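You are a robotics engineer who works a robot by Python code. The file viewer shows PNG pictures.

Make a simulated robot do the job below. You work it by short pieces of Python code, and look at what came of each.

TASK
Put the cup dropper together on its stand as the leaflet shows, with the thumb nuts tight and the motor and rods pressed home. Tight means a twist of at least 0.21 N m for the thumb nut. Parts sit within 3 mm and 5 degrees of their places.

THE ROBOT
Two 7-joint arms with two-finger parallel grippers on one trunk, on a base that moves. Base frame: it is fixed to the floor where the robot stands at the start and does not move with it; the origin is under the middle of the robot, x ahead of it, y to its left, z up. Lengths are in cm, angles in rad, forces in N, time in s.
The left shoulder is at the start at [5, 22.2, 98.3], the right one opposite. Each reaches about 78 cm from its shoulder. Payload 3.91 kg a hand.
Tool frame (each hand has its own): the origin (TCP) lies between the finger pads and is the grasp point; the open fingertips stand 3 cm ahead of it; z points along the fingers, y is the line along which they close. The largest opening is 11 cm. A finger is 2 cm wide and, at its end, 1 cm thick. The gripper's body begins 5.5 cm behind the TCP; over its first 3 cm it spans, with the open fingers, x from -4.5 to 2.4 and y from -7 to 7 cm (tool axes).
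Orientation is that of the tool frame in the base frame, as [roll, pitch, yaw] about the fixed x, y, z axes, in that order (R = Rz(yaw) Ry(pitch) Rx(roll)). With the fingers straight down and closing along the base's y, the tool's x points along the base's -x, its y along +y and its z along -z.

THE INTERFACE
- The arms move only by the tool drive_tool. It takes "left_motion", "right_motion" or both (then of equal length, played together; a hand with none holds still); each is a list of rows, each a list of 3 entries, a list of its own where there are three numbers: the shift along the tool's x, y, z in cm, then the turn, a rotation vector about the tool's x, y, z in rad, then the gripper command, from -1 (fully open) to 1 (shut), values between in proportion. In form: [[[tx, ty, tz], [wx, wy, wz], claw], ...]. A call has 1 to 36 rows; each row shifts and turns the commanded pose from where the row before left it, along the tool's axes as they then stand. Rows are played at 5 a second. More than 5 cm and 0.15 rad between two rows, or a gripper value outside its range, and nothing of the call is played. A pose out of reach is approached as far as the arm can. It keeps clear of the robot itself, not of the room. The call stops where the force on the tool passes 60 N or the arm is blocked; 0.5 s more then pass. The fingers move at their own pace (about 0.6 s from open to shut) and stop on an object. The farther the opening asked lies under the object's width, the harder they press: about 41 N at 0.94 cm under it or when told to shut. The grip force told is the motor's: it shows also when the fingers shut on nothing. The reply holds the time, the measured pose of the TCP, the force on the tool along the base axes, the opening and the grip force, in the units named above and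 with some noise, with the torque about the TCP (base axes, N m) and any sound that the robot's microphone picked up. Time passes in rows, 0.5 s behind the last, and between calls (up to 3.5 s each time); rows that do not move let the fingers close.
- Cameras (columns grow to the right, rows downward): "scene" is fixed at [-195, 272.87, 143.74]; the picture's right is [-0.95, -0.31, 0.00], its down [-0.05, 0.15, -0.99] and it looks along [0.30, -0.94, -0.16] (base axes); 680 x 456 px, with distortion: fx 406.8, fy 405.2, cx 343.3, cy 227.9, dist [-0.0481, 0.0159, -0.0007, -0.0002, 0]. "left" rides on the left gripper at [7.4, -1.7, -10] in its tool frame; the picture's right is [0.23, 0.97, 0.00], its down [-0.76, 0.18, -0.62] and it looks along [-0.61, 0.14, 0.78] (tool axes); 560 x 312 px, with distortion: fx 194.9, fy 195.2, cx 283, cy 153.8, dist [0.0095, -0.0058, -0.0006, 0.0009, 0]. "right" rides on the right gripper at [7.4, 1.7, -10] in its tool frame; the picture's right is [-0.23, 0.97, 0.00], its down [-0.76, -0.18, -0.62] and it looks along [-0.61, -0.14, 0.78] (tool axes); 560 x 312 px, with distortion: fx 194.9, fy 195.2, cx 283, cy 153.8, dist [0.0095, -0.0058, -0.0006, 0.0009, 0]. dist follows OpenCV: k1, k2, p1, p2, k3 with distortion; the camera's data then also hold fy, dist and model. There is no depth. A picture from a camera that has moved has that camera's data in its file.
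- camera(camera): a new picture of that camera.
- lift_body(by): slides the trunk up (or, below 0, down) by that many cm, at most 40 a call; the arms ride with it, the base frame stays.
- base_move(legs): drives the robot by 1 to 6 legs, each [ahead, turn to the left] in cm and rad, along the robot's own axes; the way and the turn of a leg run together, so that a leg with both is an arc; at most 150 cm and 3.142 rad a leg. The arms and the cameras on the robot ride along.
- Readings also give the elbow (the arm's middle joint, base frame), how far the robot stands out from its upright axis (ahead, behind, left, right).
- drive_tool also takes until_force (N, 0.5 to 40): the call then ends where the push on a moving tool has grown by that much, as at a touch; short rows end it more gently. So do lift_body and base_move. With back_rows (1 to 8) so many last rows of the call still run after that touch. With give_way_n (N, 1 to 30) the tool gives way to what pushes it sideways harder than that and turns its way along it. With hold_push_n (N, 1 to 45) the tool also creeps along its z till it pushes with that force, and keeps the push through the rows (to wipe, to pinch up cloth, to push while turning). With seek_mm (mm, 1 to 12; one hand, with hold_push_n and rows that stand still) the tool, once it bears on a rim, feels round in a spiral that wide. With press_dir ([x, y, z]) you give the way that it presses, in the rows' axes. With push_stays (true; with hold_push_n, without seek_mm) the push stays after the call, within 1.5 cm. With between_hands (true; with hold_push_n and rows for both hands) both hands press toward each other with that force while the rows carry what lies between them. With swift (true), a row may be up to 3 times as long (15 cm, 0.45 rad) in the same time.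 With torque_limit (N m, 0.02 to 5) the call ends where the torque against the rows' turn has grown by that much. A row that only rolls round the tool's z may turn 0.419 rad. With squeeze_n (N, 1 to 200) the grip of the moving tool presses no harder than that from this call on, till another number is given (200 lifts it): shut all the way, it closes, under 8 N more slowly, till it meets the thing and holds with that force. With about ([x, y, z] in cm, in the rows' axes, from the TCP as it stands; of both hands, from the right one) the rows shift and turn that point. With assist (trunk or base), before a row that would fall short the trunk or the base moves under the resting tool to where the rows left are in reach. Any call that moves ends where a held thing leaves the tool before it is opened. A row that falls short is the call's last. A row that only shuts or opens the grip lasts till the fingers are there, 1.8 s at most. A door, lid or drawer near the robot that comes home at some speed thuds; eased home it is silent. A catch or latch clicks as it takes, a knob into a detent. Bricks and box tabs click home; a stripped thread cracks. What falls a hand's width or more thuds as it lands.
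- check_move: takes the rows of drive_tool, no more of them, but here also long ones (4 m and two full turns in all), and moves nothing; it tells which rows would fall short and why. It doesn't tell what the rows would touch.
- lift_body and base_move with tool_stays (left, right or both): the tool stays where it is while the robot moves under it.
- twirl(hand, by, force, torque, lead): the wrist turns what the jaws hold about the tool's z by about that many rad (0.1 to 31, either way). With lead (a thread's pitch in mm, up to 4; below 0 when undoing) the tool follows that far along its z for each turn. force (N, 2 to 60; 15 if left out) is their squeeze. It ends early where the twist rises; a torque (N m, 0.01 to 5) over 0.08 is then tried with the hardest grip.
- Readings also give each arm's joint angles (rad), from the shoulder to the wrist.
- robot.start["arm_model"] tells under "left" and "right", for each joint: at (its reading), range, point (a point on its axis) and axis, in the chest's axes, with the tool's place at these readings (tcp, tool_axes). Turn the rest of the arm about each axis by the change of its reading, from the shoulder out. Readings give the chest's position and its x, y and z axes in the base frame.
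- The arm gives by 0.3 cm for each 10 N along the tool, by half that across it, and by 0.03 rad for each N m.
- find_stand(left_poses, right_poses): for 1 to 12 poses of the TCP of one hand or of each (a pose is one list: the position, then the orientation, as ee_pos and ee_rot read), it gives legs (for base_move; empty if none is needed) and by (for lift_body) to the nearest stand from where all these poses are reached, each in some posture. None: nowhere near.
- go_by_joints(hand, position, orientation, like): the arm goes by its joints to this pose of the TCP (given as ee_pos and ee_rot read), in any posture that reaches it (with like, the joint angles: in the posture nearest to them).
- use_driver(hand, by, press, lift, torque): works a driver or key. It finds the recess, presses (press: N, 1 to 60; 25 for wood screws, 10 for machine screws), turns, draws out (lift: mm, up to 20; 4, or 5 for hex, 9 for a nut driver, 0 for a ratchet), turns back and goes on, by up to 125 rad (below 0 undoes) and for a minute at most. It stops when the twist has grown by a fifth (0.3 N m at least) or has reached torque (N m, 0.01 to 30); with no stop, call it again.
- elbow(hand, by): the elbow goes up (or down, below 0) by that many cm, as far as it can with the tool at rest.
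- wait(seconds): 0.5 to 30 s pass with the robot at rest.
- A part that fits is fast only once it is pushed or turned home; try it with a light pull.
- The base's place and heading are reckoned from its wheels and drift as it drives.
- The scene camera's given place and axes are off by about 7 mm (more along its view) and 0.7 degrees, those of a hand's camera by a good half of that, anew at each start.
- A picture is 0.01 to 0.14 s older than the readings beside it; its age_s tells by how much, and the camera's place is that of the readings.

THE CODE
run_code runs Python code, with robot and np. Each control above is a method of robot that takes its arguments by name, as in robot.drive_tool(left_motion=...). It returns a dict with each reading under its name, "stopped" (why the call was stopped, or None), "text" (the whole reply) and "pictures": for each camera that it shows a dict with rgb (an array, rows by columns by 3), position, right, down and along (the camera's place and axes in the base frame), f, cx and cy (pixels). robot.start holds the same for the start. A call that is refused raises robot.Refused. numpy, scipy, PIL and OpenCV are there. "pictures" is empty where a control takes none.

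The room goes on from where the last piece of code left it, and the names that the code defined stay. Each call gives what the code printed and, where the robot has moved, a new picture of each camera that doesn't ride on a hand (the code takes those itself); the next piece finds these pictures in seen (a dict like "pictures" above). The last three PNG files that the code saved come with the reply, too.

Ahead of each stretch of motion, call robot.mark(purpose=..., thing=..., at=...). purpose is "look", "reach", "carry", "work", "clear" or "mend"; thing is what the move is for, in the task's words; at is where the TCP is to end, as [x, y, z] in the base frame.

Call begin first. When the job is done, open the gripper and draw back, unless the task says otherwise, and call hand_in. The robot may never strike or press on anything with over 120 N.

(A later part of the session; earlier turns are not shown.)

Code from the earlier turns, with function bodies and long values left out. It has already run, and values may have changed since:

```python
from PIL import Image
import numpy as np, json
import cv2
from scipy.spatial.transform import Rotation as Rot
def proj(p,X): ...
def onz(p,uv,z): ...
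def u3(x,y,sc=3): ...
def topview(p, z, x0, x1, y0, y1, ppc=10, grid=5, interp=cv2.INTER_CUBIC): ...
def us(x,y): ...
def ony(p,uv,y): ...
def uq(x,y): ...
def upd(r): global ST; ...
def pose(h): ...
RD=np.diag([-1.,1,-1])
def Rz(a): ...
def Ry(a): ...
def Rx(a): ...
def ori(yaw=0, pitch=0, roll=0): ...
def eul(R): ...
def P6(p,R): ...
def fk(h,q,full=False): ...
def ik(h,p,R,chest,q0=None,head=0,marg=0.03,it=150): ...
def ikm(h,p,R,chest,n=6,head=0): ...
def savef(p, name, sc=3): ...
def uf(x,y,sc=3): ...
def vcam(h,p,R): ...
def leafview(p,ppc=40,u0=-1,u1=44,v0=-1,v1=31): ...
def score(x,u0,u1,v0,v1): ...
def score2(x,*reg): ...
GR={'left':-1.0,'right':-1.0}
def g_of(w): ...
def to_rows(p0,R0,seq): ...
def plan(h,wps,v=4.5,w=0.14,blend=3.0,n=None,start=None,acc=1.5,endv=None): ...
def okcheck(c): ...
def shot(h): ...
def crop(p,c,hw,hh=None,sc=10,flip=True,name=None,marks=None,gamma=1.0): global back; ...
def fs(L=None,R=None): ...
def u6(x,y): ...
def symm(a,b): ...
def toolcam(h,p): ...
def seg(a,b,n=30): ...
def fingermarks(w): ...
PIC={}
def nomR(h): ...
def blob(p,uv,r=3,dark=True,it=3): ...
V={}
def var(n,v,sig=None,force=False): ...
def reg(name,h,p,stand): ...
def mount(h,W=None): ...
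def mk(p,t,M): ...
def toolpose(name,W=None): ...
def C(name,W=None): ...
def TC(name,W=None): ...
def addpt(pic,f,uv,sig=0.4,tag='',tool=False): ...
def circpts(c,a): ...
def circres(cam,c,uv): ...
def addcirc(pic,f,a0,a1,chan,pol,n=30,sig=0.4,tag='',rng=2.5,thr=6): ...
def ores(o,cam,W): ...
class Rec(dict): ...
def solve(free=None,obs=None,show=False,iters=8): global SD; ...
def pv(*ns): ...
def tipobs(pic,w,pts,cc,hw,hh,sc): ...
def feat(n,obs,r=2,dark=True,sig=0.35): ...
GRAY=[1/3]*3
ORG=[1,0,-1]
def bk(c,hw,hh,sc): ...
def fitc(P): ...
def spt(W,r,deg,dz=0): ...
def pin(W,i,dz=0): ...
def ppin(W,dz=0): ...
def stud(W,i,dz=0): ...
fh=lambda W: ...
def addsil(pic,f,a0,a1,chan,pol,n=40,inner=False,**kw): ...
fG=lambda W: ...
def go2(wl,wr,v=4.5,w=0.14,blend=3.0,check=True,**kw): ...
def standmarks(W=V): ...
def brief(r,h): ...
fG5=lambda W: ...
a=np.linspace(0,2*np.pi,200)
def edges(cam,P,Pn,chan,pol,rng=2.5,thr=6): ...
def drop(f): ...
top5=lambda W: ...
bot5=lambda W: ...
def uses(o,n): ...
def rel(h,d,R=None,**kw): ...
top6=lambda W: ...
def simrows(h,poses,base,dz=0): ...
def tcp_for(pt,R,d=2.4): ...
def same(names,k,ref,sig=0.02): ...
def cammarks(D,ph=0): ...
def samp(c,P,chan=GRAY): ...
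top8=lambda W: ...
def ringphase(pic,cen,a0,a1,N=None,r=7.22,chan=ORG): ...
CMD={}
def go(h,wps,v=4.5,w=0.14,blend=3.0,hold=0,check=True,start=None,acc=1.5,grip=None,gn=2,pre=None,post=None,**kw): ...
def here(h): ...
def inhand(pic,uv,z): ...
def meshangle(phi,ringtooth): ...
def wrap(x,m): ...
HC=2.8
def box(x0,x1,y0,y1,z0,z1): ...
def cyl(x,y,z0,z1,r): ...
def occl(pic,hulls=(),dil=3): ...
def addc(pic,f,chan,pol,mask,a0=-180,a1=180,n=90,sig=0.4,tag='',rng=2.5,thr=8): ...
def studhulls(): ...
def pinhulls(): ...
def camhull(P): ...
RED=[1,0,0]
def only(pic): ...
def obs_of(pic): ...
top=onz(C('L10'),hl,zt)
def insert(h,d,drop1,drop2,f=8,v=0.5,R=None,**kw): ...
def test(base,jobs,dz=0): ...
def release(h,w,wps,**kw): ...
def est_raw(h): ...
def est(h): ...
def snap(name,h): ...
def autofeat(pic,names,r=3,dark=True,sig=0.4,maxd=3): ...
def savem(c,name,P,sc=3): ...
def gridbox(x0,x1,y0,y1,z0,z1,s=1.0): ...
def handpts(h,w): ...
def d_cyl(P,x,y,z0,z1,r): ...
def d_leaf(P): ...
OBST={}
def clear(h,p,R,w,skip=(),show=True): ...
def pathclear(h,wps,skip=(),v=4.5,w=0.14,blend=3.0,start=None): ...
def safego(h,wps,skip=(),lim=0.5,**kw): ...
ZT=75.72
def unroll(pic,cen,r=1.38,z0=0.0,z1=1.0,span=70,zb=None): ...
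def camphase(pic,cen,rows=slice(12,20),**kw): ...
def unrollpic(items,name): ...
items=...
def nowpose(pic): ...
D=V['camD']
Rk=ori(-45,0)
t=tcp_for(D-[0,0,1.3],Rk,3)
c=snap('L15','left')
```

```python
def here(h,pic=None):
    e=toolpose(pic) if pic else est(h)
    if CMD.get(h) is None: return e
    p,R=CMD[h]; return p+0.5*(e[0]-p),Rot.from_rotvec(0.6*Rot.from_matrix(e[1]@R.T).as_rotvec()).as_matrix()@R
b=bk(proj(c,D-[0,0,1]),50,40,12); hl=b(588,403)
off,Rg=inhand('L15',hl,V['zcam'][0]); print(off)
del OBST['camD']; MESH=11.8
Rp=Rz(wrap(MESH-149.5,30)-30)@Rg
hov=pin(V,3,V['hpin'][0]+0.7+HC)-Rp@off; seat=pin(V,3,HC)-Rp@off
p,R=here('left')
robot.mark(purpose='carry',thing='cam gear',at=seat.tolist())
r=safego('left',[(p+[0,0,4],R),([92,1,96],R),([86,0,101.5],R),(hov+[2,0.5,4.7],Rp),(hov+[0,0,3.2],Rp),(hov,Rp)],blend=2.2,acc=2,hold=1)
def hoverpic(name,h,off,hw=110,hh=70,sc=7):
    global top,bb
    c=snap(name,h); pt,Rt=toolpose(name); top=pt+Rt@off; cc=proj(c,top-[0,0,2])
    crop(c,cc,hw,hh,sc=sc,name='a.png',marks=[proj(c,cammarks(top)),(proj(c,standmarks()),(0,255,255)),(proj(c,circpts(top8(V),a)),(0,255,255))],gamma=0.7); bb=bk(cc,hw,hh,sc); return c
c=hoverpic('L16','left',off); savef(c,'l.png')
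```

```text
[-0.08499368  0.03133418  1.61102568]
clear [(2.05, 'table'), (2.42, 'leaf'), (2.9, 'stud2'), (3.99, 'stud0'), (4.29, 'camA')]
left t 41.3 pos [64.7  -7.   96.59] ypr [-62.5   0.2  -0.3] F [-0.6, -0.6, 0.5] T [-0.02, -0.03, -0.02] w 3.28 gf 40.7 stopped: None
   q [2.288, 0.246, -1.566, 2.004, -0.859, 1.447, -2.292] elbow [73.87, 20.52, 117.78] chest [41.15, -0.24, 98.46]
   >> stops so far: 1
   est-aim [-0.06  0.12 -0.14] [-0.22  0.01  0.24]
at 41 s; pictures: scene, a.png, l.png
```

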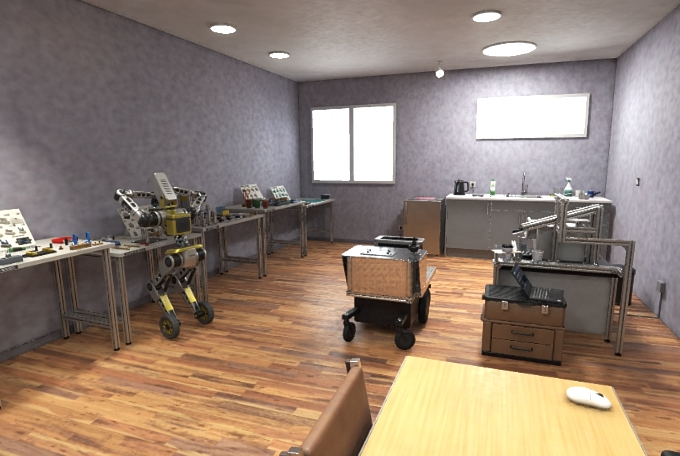

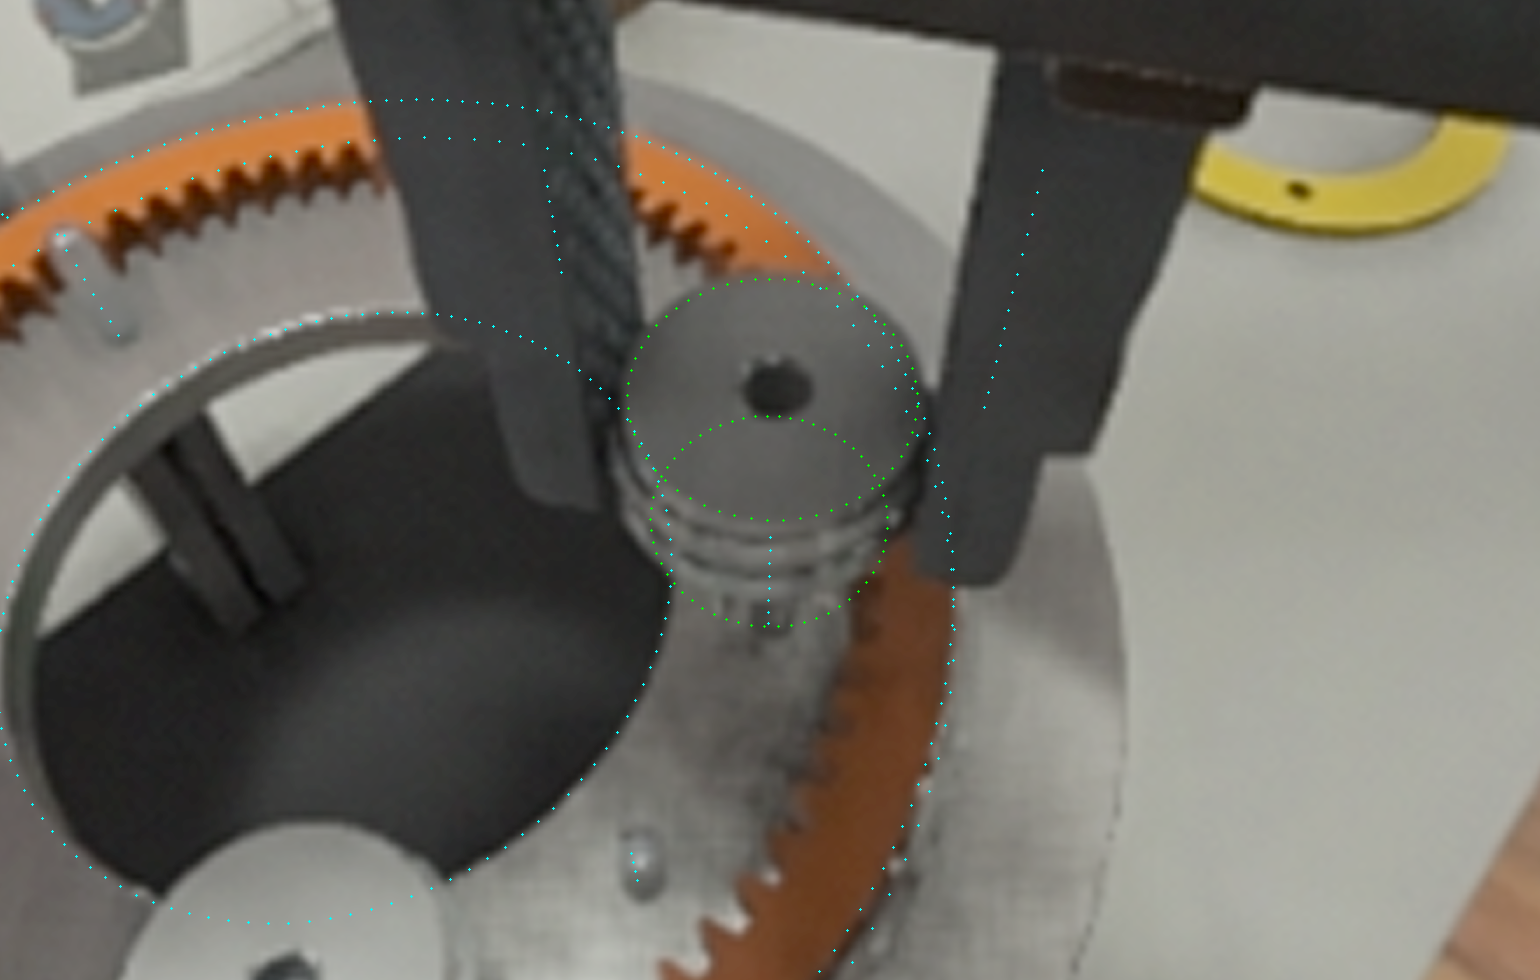

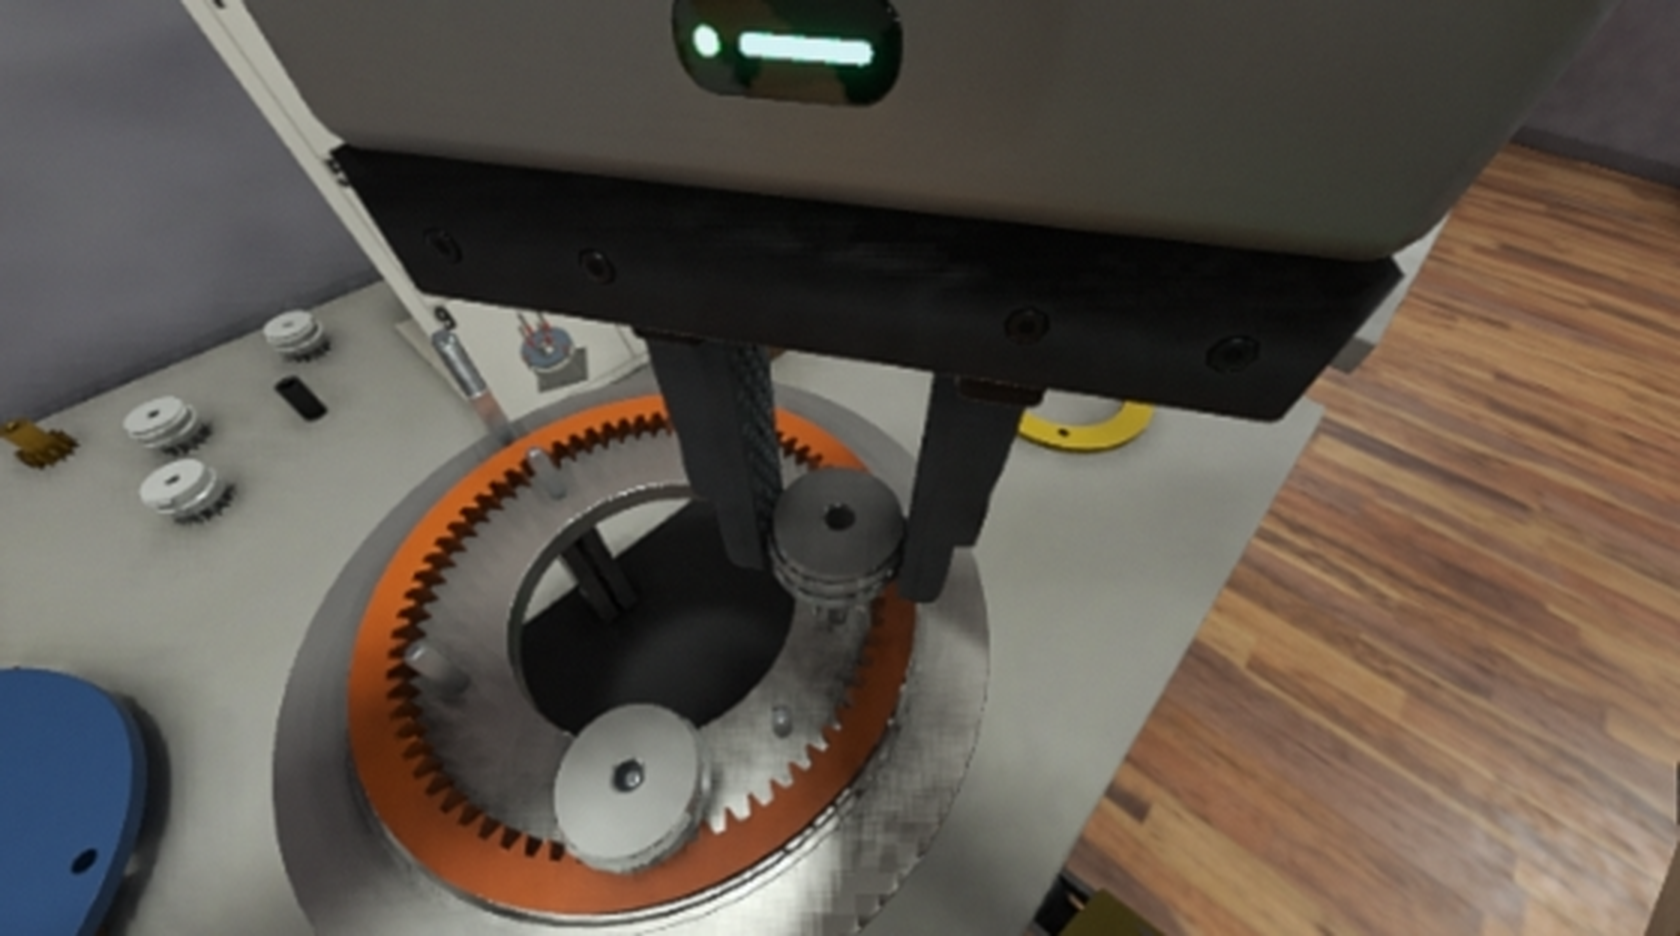

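```python
PLACED=[2]
def standobs(pic,hulls=()):
    c=C(pic); H=list(hulls)+studhulls()+pinhulls()+[camhull(pin(V,i,2.8)) for i in PLACED]
    m=occl(pic,H); n1=len(addc(pic,fh,GRAY,0,m,tag='hole',rng=1.6,thr=10))
    cp=c['position']; G=V['G8']; dd=np.hypot(cp[0]-G[0],cp[1]-G[1]); a0=np.degrees(np.arctan2(cp[1]-G[1],cp[0]-G[0])); hw=np.degrees(np.arccos(min(1,8.4/dd)))
    n2=len(addc(pic,top8,ORG,-1,m,a0+hw+3,a0+360-hw-3,tag='ring',thr=20,rng=2))
    n3=len(addc(pic,top8,RED,-1,m,a0-hw+8,a0+hw-8,n=30,tag='ring',thr=10,rng=1.8)) if hw>20 else 0
    print('edges',n1,n2,n3)
standobs('L16',[camhull(top)])
autofeat('L16',['camB','camC','lh1','yh0'],r=4)
feat('camE',[('L16',uf(287,322))],r=3) if 'camE' in V else (var('camE',onz(C('L16'),uf(287,322),78.5)),feat('camE',[('L16',uf(287,322))],r=3),same(['camE'],2,'zcam'))
feat('sp1',[('L16',uf(287,383))],r=0)
var('hcam',2.8); addpt('L16',lambda W:pin(W,2,W['hcam'][0]),uf(627,776),0.7,'cam2hole')
solve(show=1.0); pv('st2','S','G8','pic_L16','cam_left','camE','sp1','hcam')
hl2=blob(PIC['L16']['p'],bb(777,388),5); print(hl,hl2)
pt,Rt=toolpose('L16'); top=onz(C('L16'),hl2,(pt+Rt@off)[2]); print('cam top',top,'off',Rt.T@(top-pt),'pin',pin(V,3), 'cmd',CMD['left'][0],pt)
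im=np.hstack([crop(PIC[n]['p'],hl,45,35,sc=9,gamma=0.6,marks=[hl]) for n in('L15','L16')]); Image.fromarray(im).save('a.png')
```

```text
edges 45 53 24
   camB [-0.9 -0.1]   camC [-0.9  0. ]   lh1 [-1.2  0.2]
   R3 studbase2 2 rms 1.03 [-0.7 -1.2]
st2 [-0.0056  0.0544  0.    ] +- [0.0379 0.0397 0.001 ]
S [ 6.987e+01 -3.800e+00  8.919e+01 -5.000e-02] +- [0.04 0.03 0.06 0.  ]
G8 [69.9  -3.83 90.21] +- [0.04 0.03 0.06]
pic_L16 [ 0.    0.02  0.04  0.   -0.    0.  ] +- [0.04 0.04 0.03 0.   0.   0.  ]
cam_left [ 4.501e-01  1.293e-01 -1.361e-01 -3.800e-03 -3.000e-04  1.100e-03] +- [0.0351 0.0315 0.0517 0.0009 0.001  0.0011]
camE [117.54  -2.27  78.52] +- [0.22 0.1  0.08]
sp1 [108.33   0.65  78.53] +- [0.19 0.11 0.18]
hcam [2.78] +- [0.16]
[280.25145791 138.5443006 ] [279.74728143 138.57831908]
cam top [64.76468507 -6.95350793 95.03786453] off [-0.09639784 -0.00999175  1.61118632] pin [64.83789028 -7.0813942  89.1896235 ] cmd [64.78764809 -7.01238389 96.74241655] [64.73151367 -6.85722464 96.64874718]
at 41 s; pictures: a.png
```

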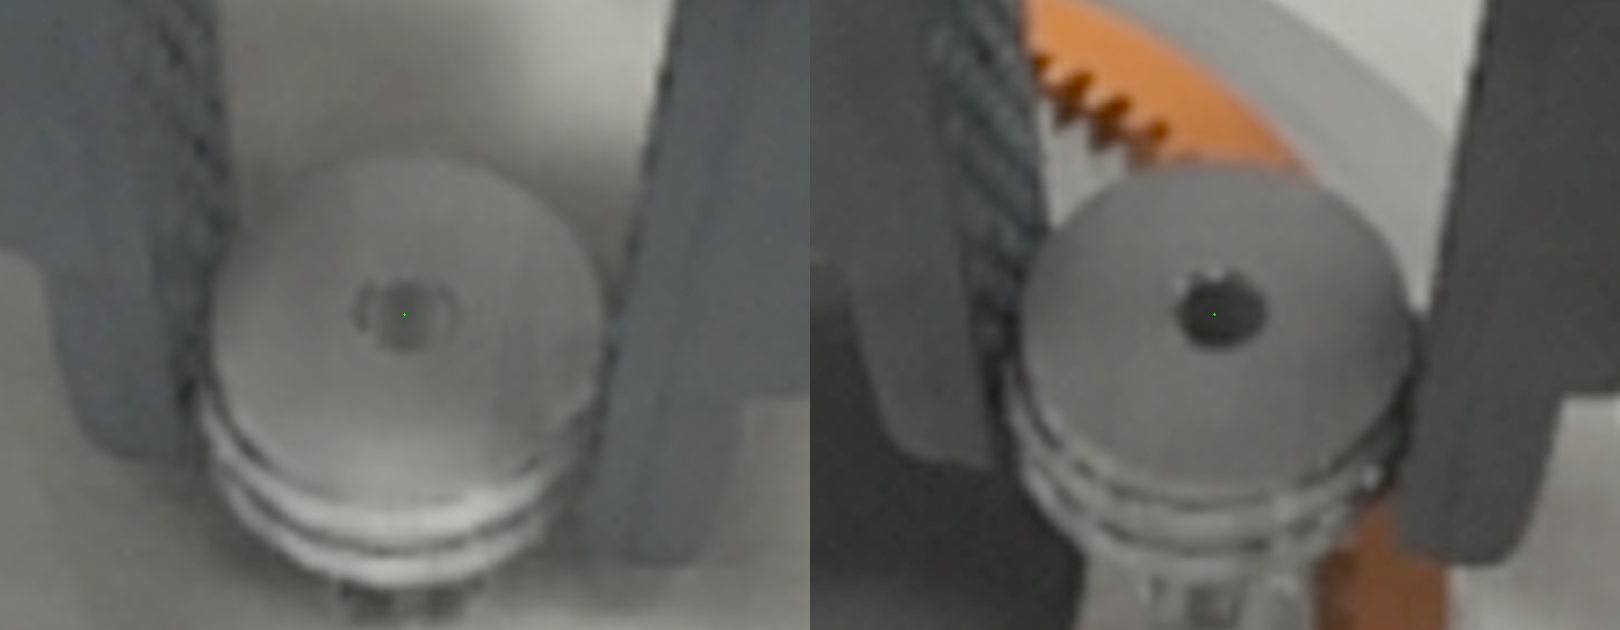

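```python
def insert(h,d,drop1,drop2,f=8,v=0.55,R=None,**kw):
    p,R0=est(h); d=np.array([d[0],d[1],0]); R=R0 if R is None else R
    return go(h,[(p+d+[0,0,-drop1],R),(p+d+[0,0,-drop2],R)],v=v,blend=0.1,start=(p,R0),until_force=f,acc=0.5,**kw)
r=insert('left',0.75*(pin(V,3)-top),0.45,top[2]-V['S'][2]-2.8+0.35)
c=hoverpic('L17','left',off); print('cam top above plate',top[2]-V['S'][2],top,pin(V,3))
```

```text
left t 43.6 pos [64.67 -7.18 93.55] ypr [-62.4   0.2  -0.1] F [0.0, -0.5, 0.5] T [0.0, 0.03, -0.01] w 3.28 gf 41.0 stopped: stopped in row 7 (left hand): the force on the tool changed by as much as was asked; the commanded pose now lies on the row's line, as far along as the tool got
   q [2.257, 0.23, -1.62, 2.056, -0.92, 1.372, -2.265] elbow [74.5, 19.82, 117.1] chest [41.15, -0.24, 98.42]
   >> stops so far: 1
   >> stopped in row 7 (left hand): the force on the tool changed by as much as was asked; the commanded pose now lies on the row's line, as far along as the tool got
   est-aim [-0.01 -0.1   0.36] [-0.   -0.08  0.04]
cam top above plate 2.7679000491606587 [64.83862591 -7.1402493  91.95752355] [64.83789028 -7.0813942  89.1896235 ]
at 44 s; pictures: scene, a.png
```

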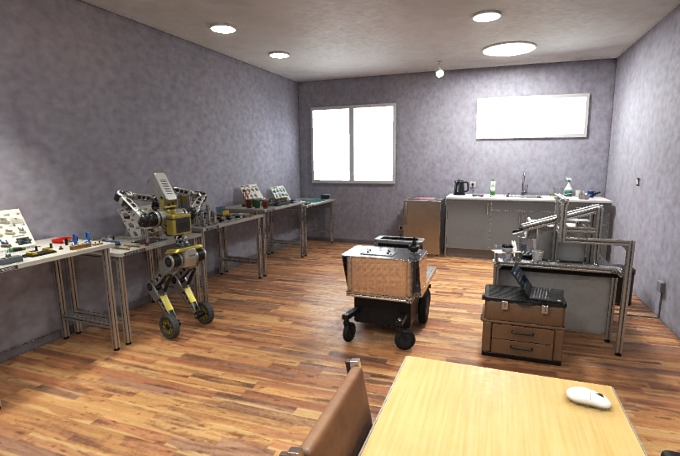

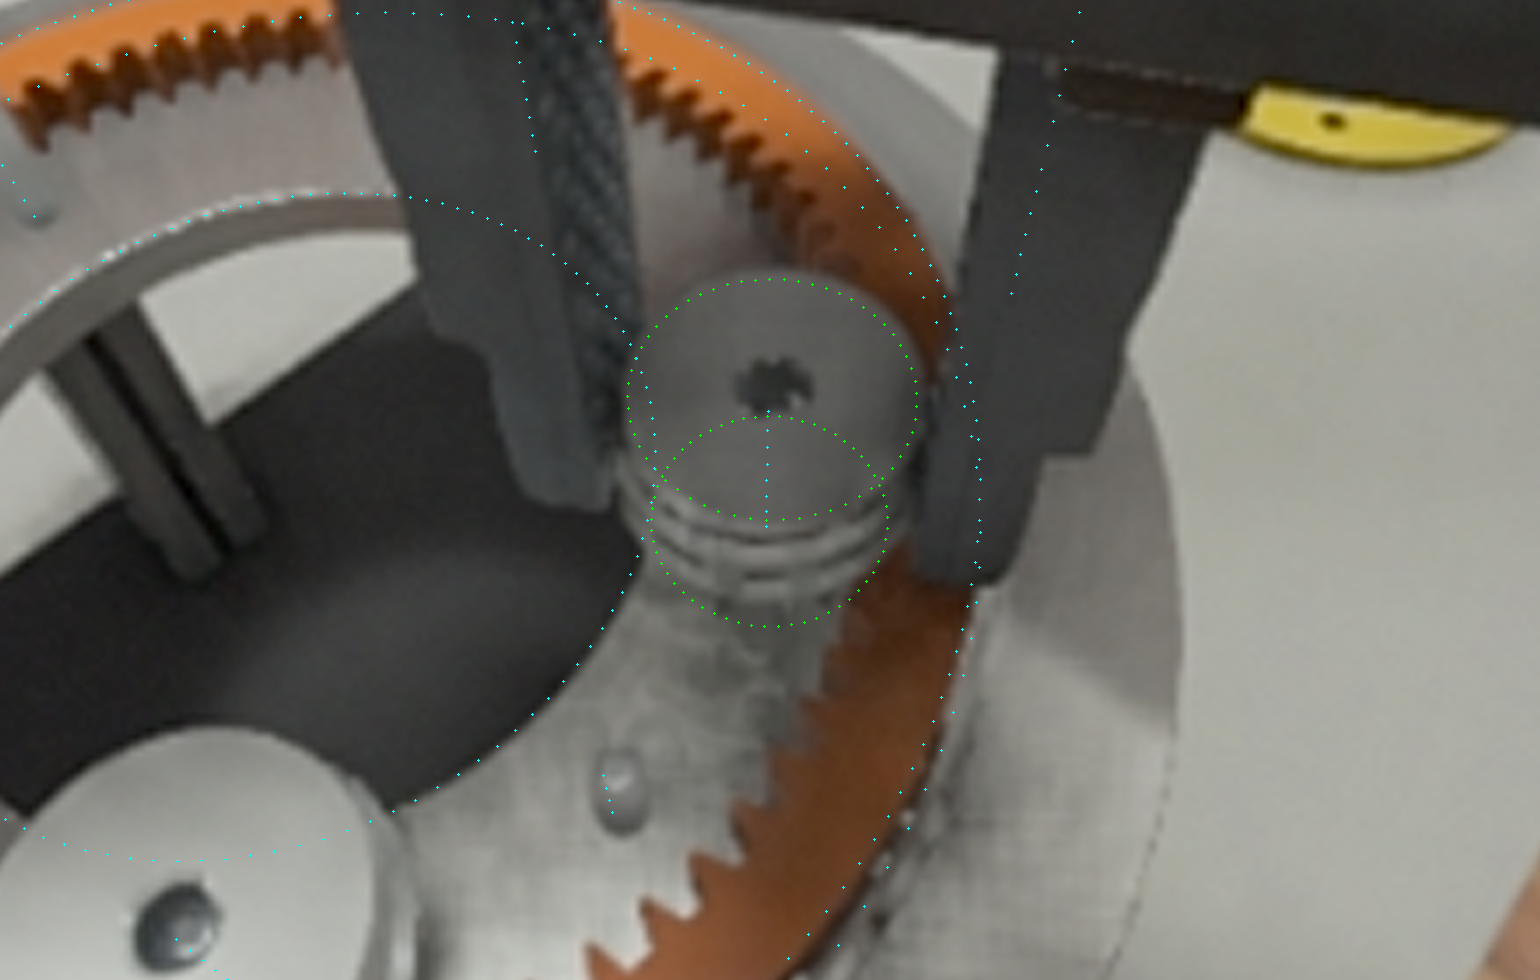

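```python
PLACED.append(3); OBST['camD']=(*pin(V,3)[:2],89,92,1.72); OBST['camE']=(*V['camE'][:2],75,78.5,1.72)
B=V['camB']; Rk=ori(-15,0); t=tcp_for(B-[0,0,1.3],Rk,3)
p,R=est('left'); o=g_of(4.2); GR['left']=o
robot.mark(purpose='clear',thing='cam gear',at=(p+[0,0,6]).tolist())
robot.mark(purpose='reach',thing='cam gear',at=t.tolist())
r=safego('left',[(p+[0,0,4.5],R),(p+[4,2,7],R,g_of(5.2)),([90,6,99],Rk),(t+[0,0,9],Rk),(t+[0,0,3],Rk,g_of(5.2)),(t,Rk,g_of(4.8))],pre=[[[0,0,0],[0,0,0],o]]*2,blend=2.5,acc=2.5,grip=1.0,skip=('camD',),start=(p,R))
def grabpic(name,h,P):
    global bb
    c=snap(name,h); cc=proj(c,P-[0,0,1]); crop(c,cc,50,40,sc=12,name='a.png',marks=[proj(c,cammarks(P))],gamma=0.6); bb=bk(cc,50,40,12); return c
c=grabpic('L18','left',B); unrollpic([('L18',B,{})],'b.png'); savef(c,'l.png')
```

```text
clear [(0.67, 'camB'), (1.52, 'table'), (2.09, 'plate'), (2.64, 'stud2'), (2.68, 'stud0')]
left t 48.7 pos [104.27   8.44  80.33] ypr [-14.9  -0.1   0.4] F [0.3, -0.5, -0.3] T [0.03, 0.01, 0.02] w 3.36 gf 41.1 stopped: None
   q [1.758, 0.403, -1.986, 0.88, -1.225, 1.428, -2.763] elbow [80.41, 23.67, 102.46] chest [41.15, -0.24, 98.43]
   >> stops so far: 1
   est-aim [-0.13  0.04  0.07] [ 0.48 -0.07  0.02]
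at 49 s; pictures: scene, a.png, b.png, l.png
```

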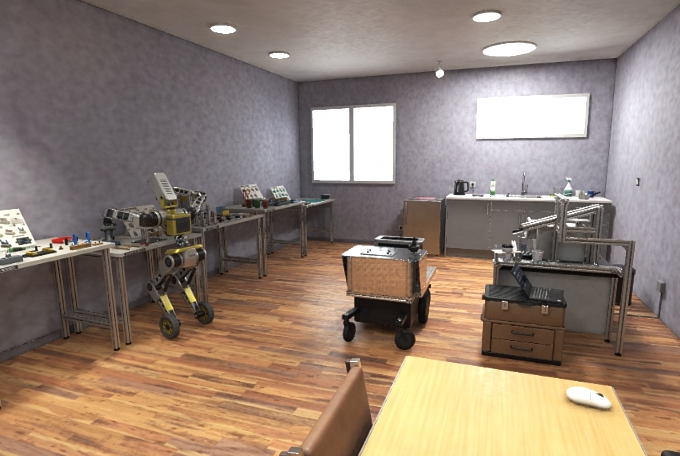

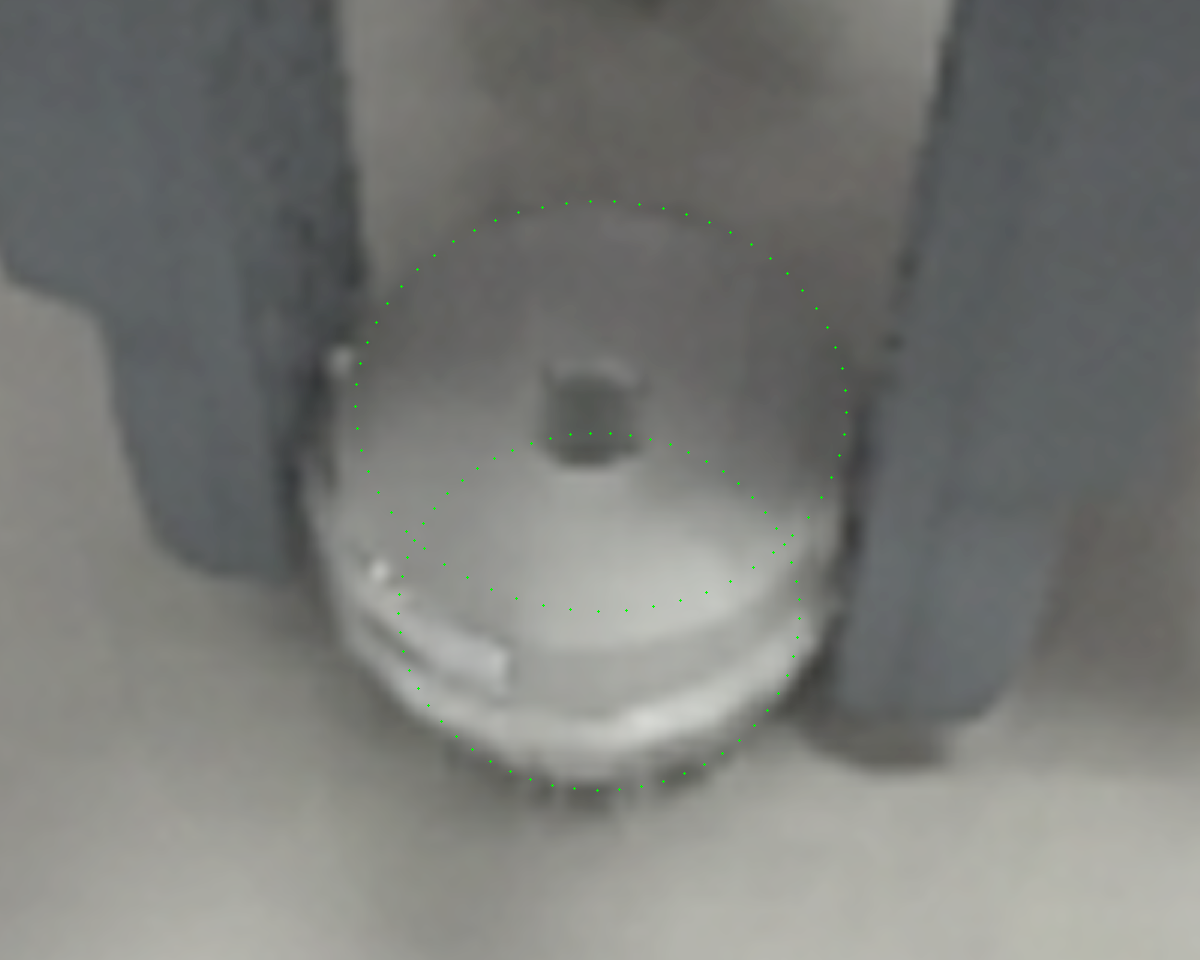

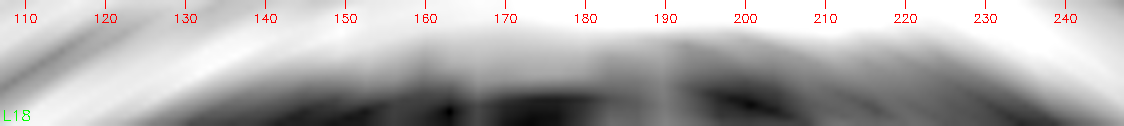

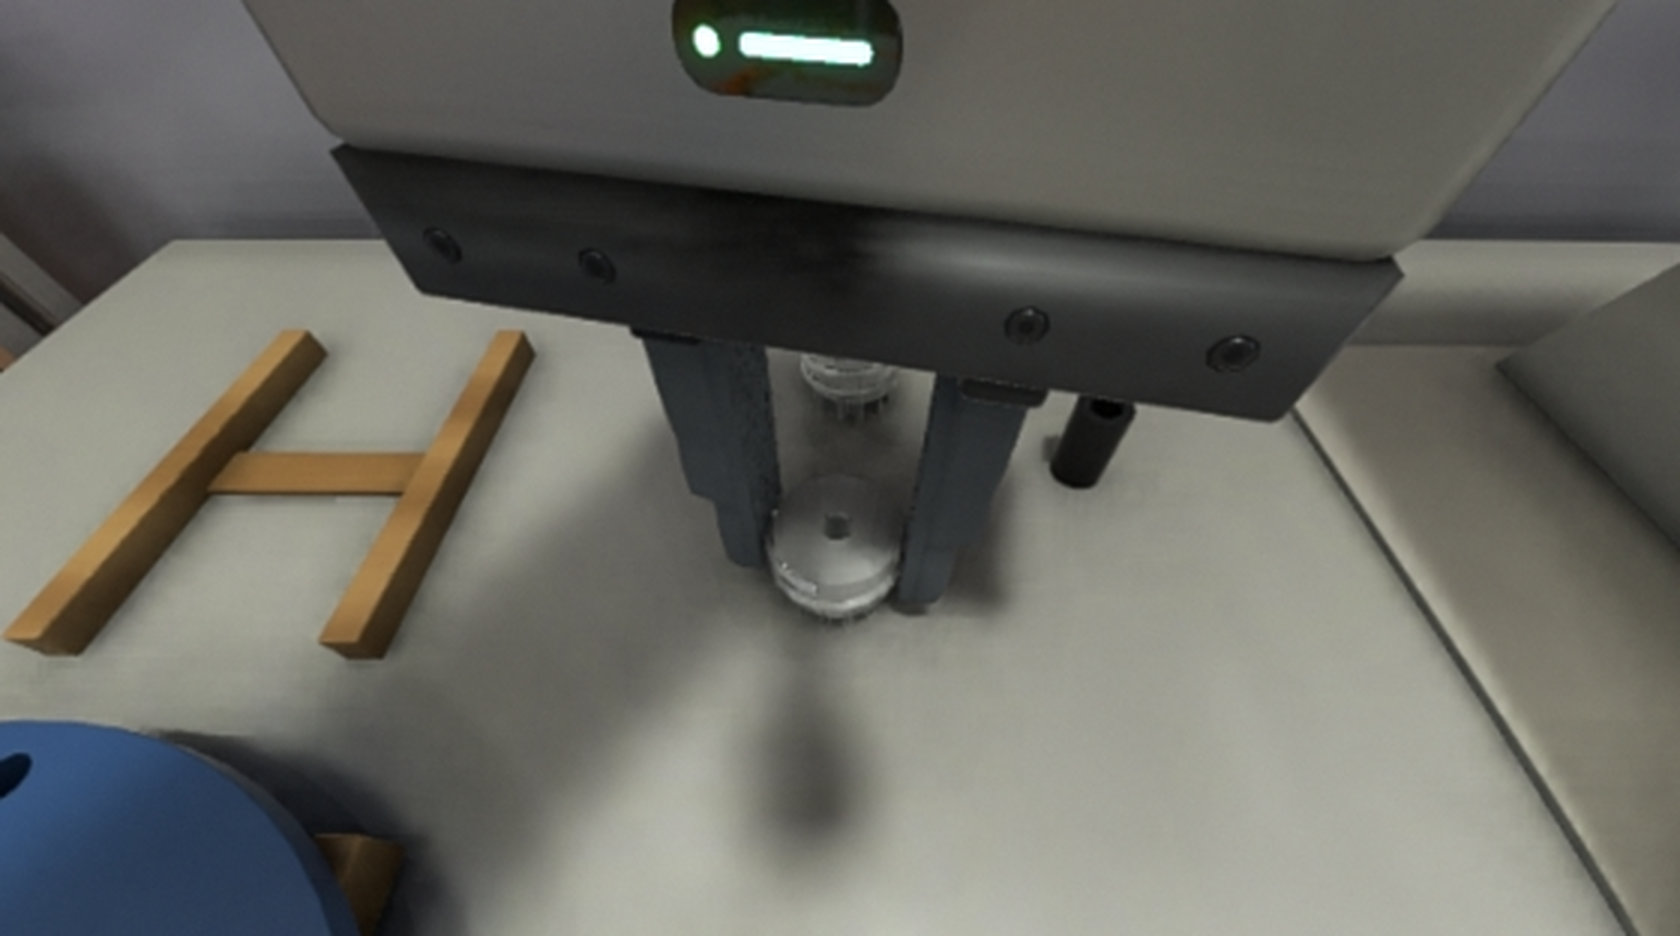

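```python
def ypr(R): e=Rot.from_matrix(R@RD.T).as_euler('ZYX',degrees=True); return e[0],-e[1],e[2]
hl=bb(588,413); off,Rg=inhand('L18',hl,V['zcam'][0]); print(off,ypr(Rg))
del OBST['camB']
y_,p_,r_=ypr(Rg); Rp=ori(y_+wrap(MESH-191,30),p_)
hov=pin(V,1,V['hpin'][0]+0.7+HC)-Rp@off; seat=pin(V,1,HC)-Rp@off
p,R=here('left')
robot.mark(purpose='carry',thing='cam gear',at=seat.tolist())
r=safego('left',[(p+[0,0,4],R),([96,8,95],R),([86,6,101],R),(hov+[2,0.5,4.0],Rp),(hov+[0,0,3.0],Rp),(hov,Rp)],blend=2.2,acc=2,hold=1)
c=hoverpic('L19','left',off)
def hoverfix(name,h,hl,target,hulls=None,feats=(),rb=5):
    global top,off
    standobs(name,[camhull(top)] if hulls is None else hulls); autofeat(name,feats,r=4); solve(); 
    hl2=blob(PIC[name]['p'],hl,rb) if rb else hl; pt,Rt=toolpose(name); top=onz(C(name),hl2,(pt+Rt@off)[2]); print('hole',np.round(hl,1),np.round(hl2,1),'top',np.round(top,2),'off',np.round(Rt.T@(top-pt),2),'need',np.round((target-top)[:2],2),'pose-cmd',np.round(pt-CMD[h][0],2),np.round(ypr(Rt),1))
    off=Rt.T@(top-pt); return target-top
d=hoverfix('L19','left',hl,pin(V,1),feats=['lh0','lh1','lh2','lr1','lr2','lr3'])
```

```text
[0.02294994 0.02296658 1.76613446] (np.float64(-14.977291161747004), np.float64(-0.05402895456890539), np.float64(0.4798718043396294))
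clear [(2.11, 'table'), (4.41, 'camA'), (4.72, 'plate'), (4.82, 'camC'), (5.62, 'stud1')]
left t 51.7 pos [72.08  2.04 96.96] ypr [-14.5  -0.2  -0.3] F [1.1, -0.7, 0.2] T [-0.02, 0.0, -0.01] w 3.36 gf 40.3 stopped: None
   q [2.363, 0.595, -1.761, 2.087, -0.869, 1.501, -1.766] elbow [72.35, 30.91, 116.47] chest [41.15, -0.24, 98.49]
   >> stops so far: 1
   est-aim [-0.    0.27  0.03] [-0.22  0.19 -0.32]
edges 50 43 0
   lh0 [ 0.7 -0.2]   lh1 [ 0.6 -0. ]   lh2 [ 0.4 -0. ]   lr1 [ 0.6 -0.2]
hole [280.6 136.1] [280.5 135.3] top [71.93  1.97 95.2 ] off [ 0.09 -0.    1.77] need [ 0.08 -0.15] pose-cmd [-0.    0.17  0.05] [-14.5  -0.2  -0.3]
at 52 s; pictures: scene, a.png
```

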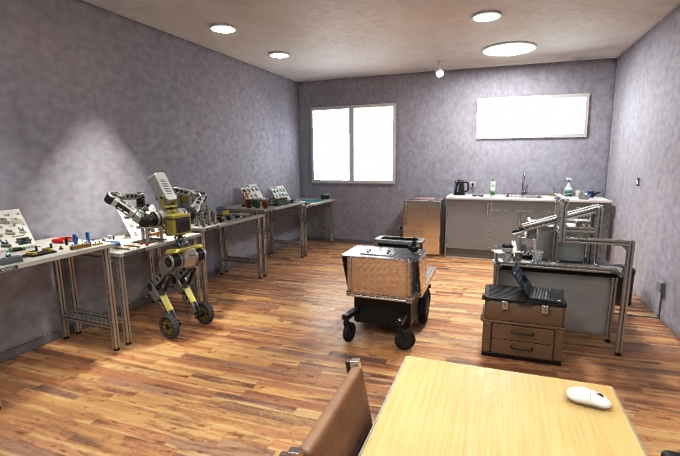

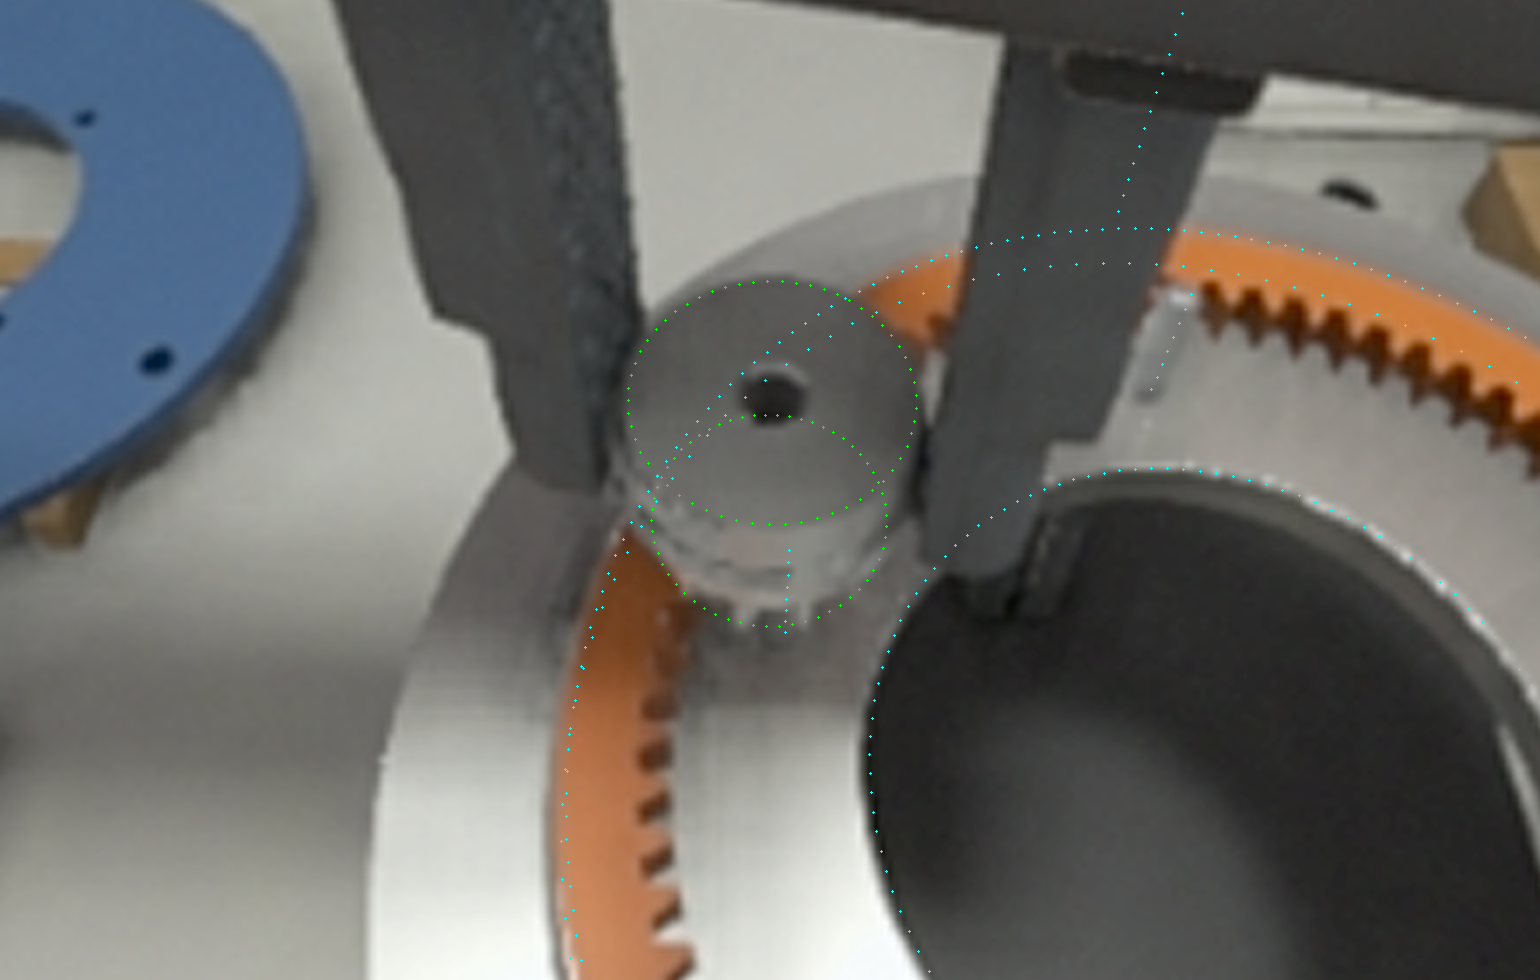

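```python
r=insert('left',[0.04,-0.12],0.45,top[2]-V['S'][2]-2.8+0.35)
c=hoverpic('L20','left',off); print('cam top above plate',top[2]-V['S'][2],top,pin(V,1))
```

```text
left t 53.9 pos [72.15  1.73 93.77] ypr [-14.5  -0.5  -0.2] F [-3.1, 1.6, 1.3] T [0.02, 0.08, -0.02] w 3.36 gf 40.7 stopped: stopped in row 7 (left hand): the force on the tool changed by as much as was asked; the commanded pose now lies on the row's line, as far along as the tool got
   q [2.321, 0.588, -1.81, 2.142, -0.934, 1.424, -1.74] elbow [73.3, 30.43, 115.79] chest [41.12, -0.23, 98.5]
   >> stops so far: 1
   >> stopped in row 7 (left hand): the force on the tool changed by as much as was asked; the commanded pose now lies on the row's line, as far along as the tool got
   est-aim [-0.02 -0.11  0.44] [ 0.18  0.2  -0.03]
cam top above plate 2.8727637519084084 [71.9354425   1.80569911 92.0777982 ] [71.99063541  1.8074483  89.20503444]
at 54 s; pictures: scene, a.png
```

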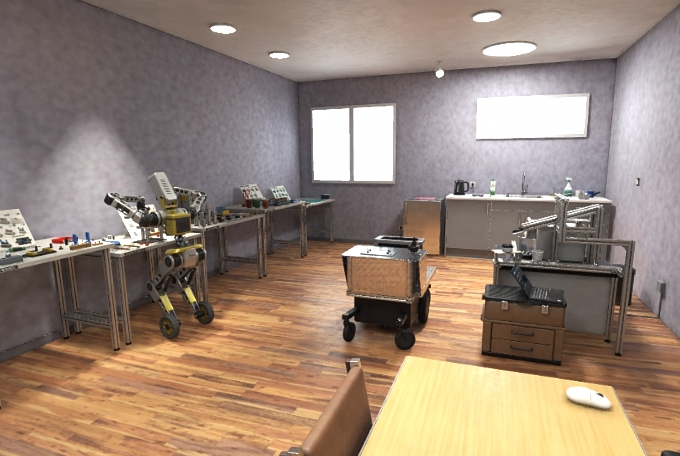

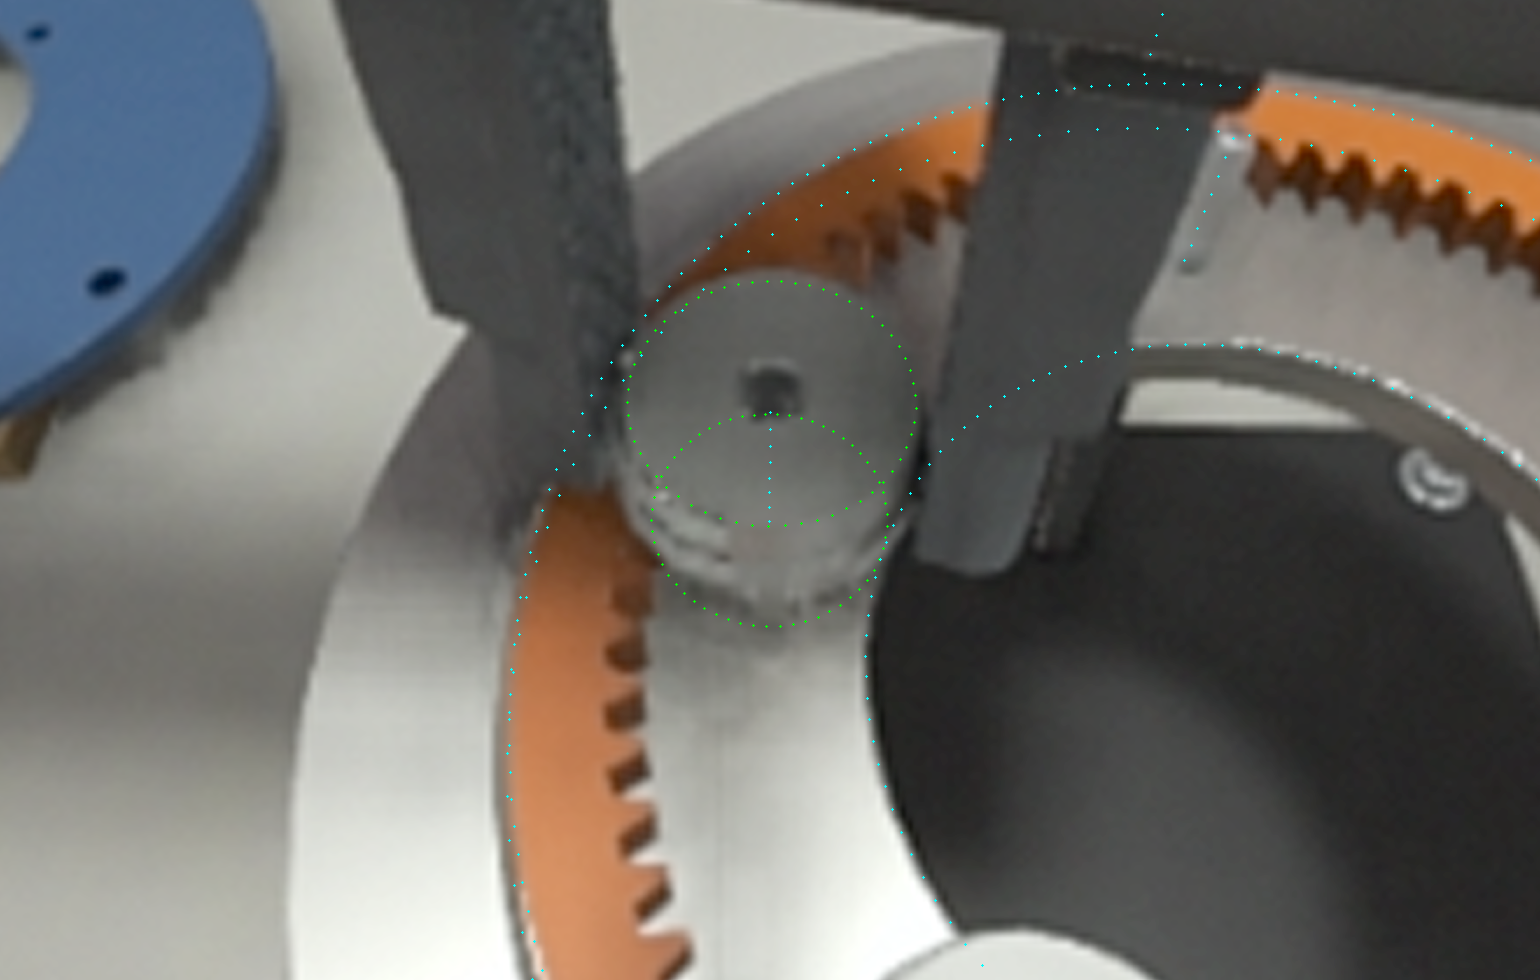

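```python
PLACED.append(1); OBST['camB']=(*pin(V,1)[:2],89,92,1.72)
Cc=V['camC']; Rk=ori(-12,14); t=tcp_for(Cc-[0,0,1.25],Rk,3)
p,R=est('left'); o=g_of(4.3); GR['left']=o
robot.mark(purpose='reach',thing='cam gear',at=t.tolist())
r=safego('left',[(p+[0,0,4.0],R),(p+[5,2,6],R,g_of(5.2)),([92,7,98],Rk),(t+[-2,0,9],Rk),(t+[0,0,3],Rk,g_of(5.2)),(t,Rk,g_of(4.8))],pre=[[[0,0,0],[0,0,0],o]]*2,blend=2.5,acc=2.5,grip=1.0,skip=('camB',),start=(p,R))
c=grabpic('L21','left',Cc); unrollpic([('L21',Cc,{})],'b.png'); savef(c,'l.png')
```

```text
clear [(0.67, 'camC'), (1.35, 'table'), (2.25, 'plate'), (2.62, 'sp1'), (3.42, 'camA')]
left t 58.6 pos [111.38   7.65  80.31] ypr [-12.   14.3   0.2] F [1.1, 0.5, -0.1] T [0.01, -0.01, 0.0] w 3.32 gf 41.2 stopped: None
   q [1.681, 0.307, -1.922, 0.62, -1.33, 1.239, -2.829] elbow [80.85, 20.81, 100.93] chest [41.15, -0.24, 98.41]
   >> stops so far: 1
   est-aim [0.14 0.02 0.14] [ 0.18 -0.33  0.1 ]
at 59 s; pictures: scene, a.png, b.png, l.png
```

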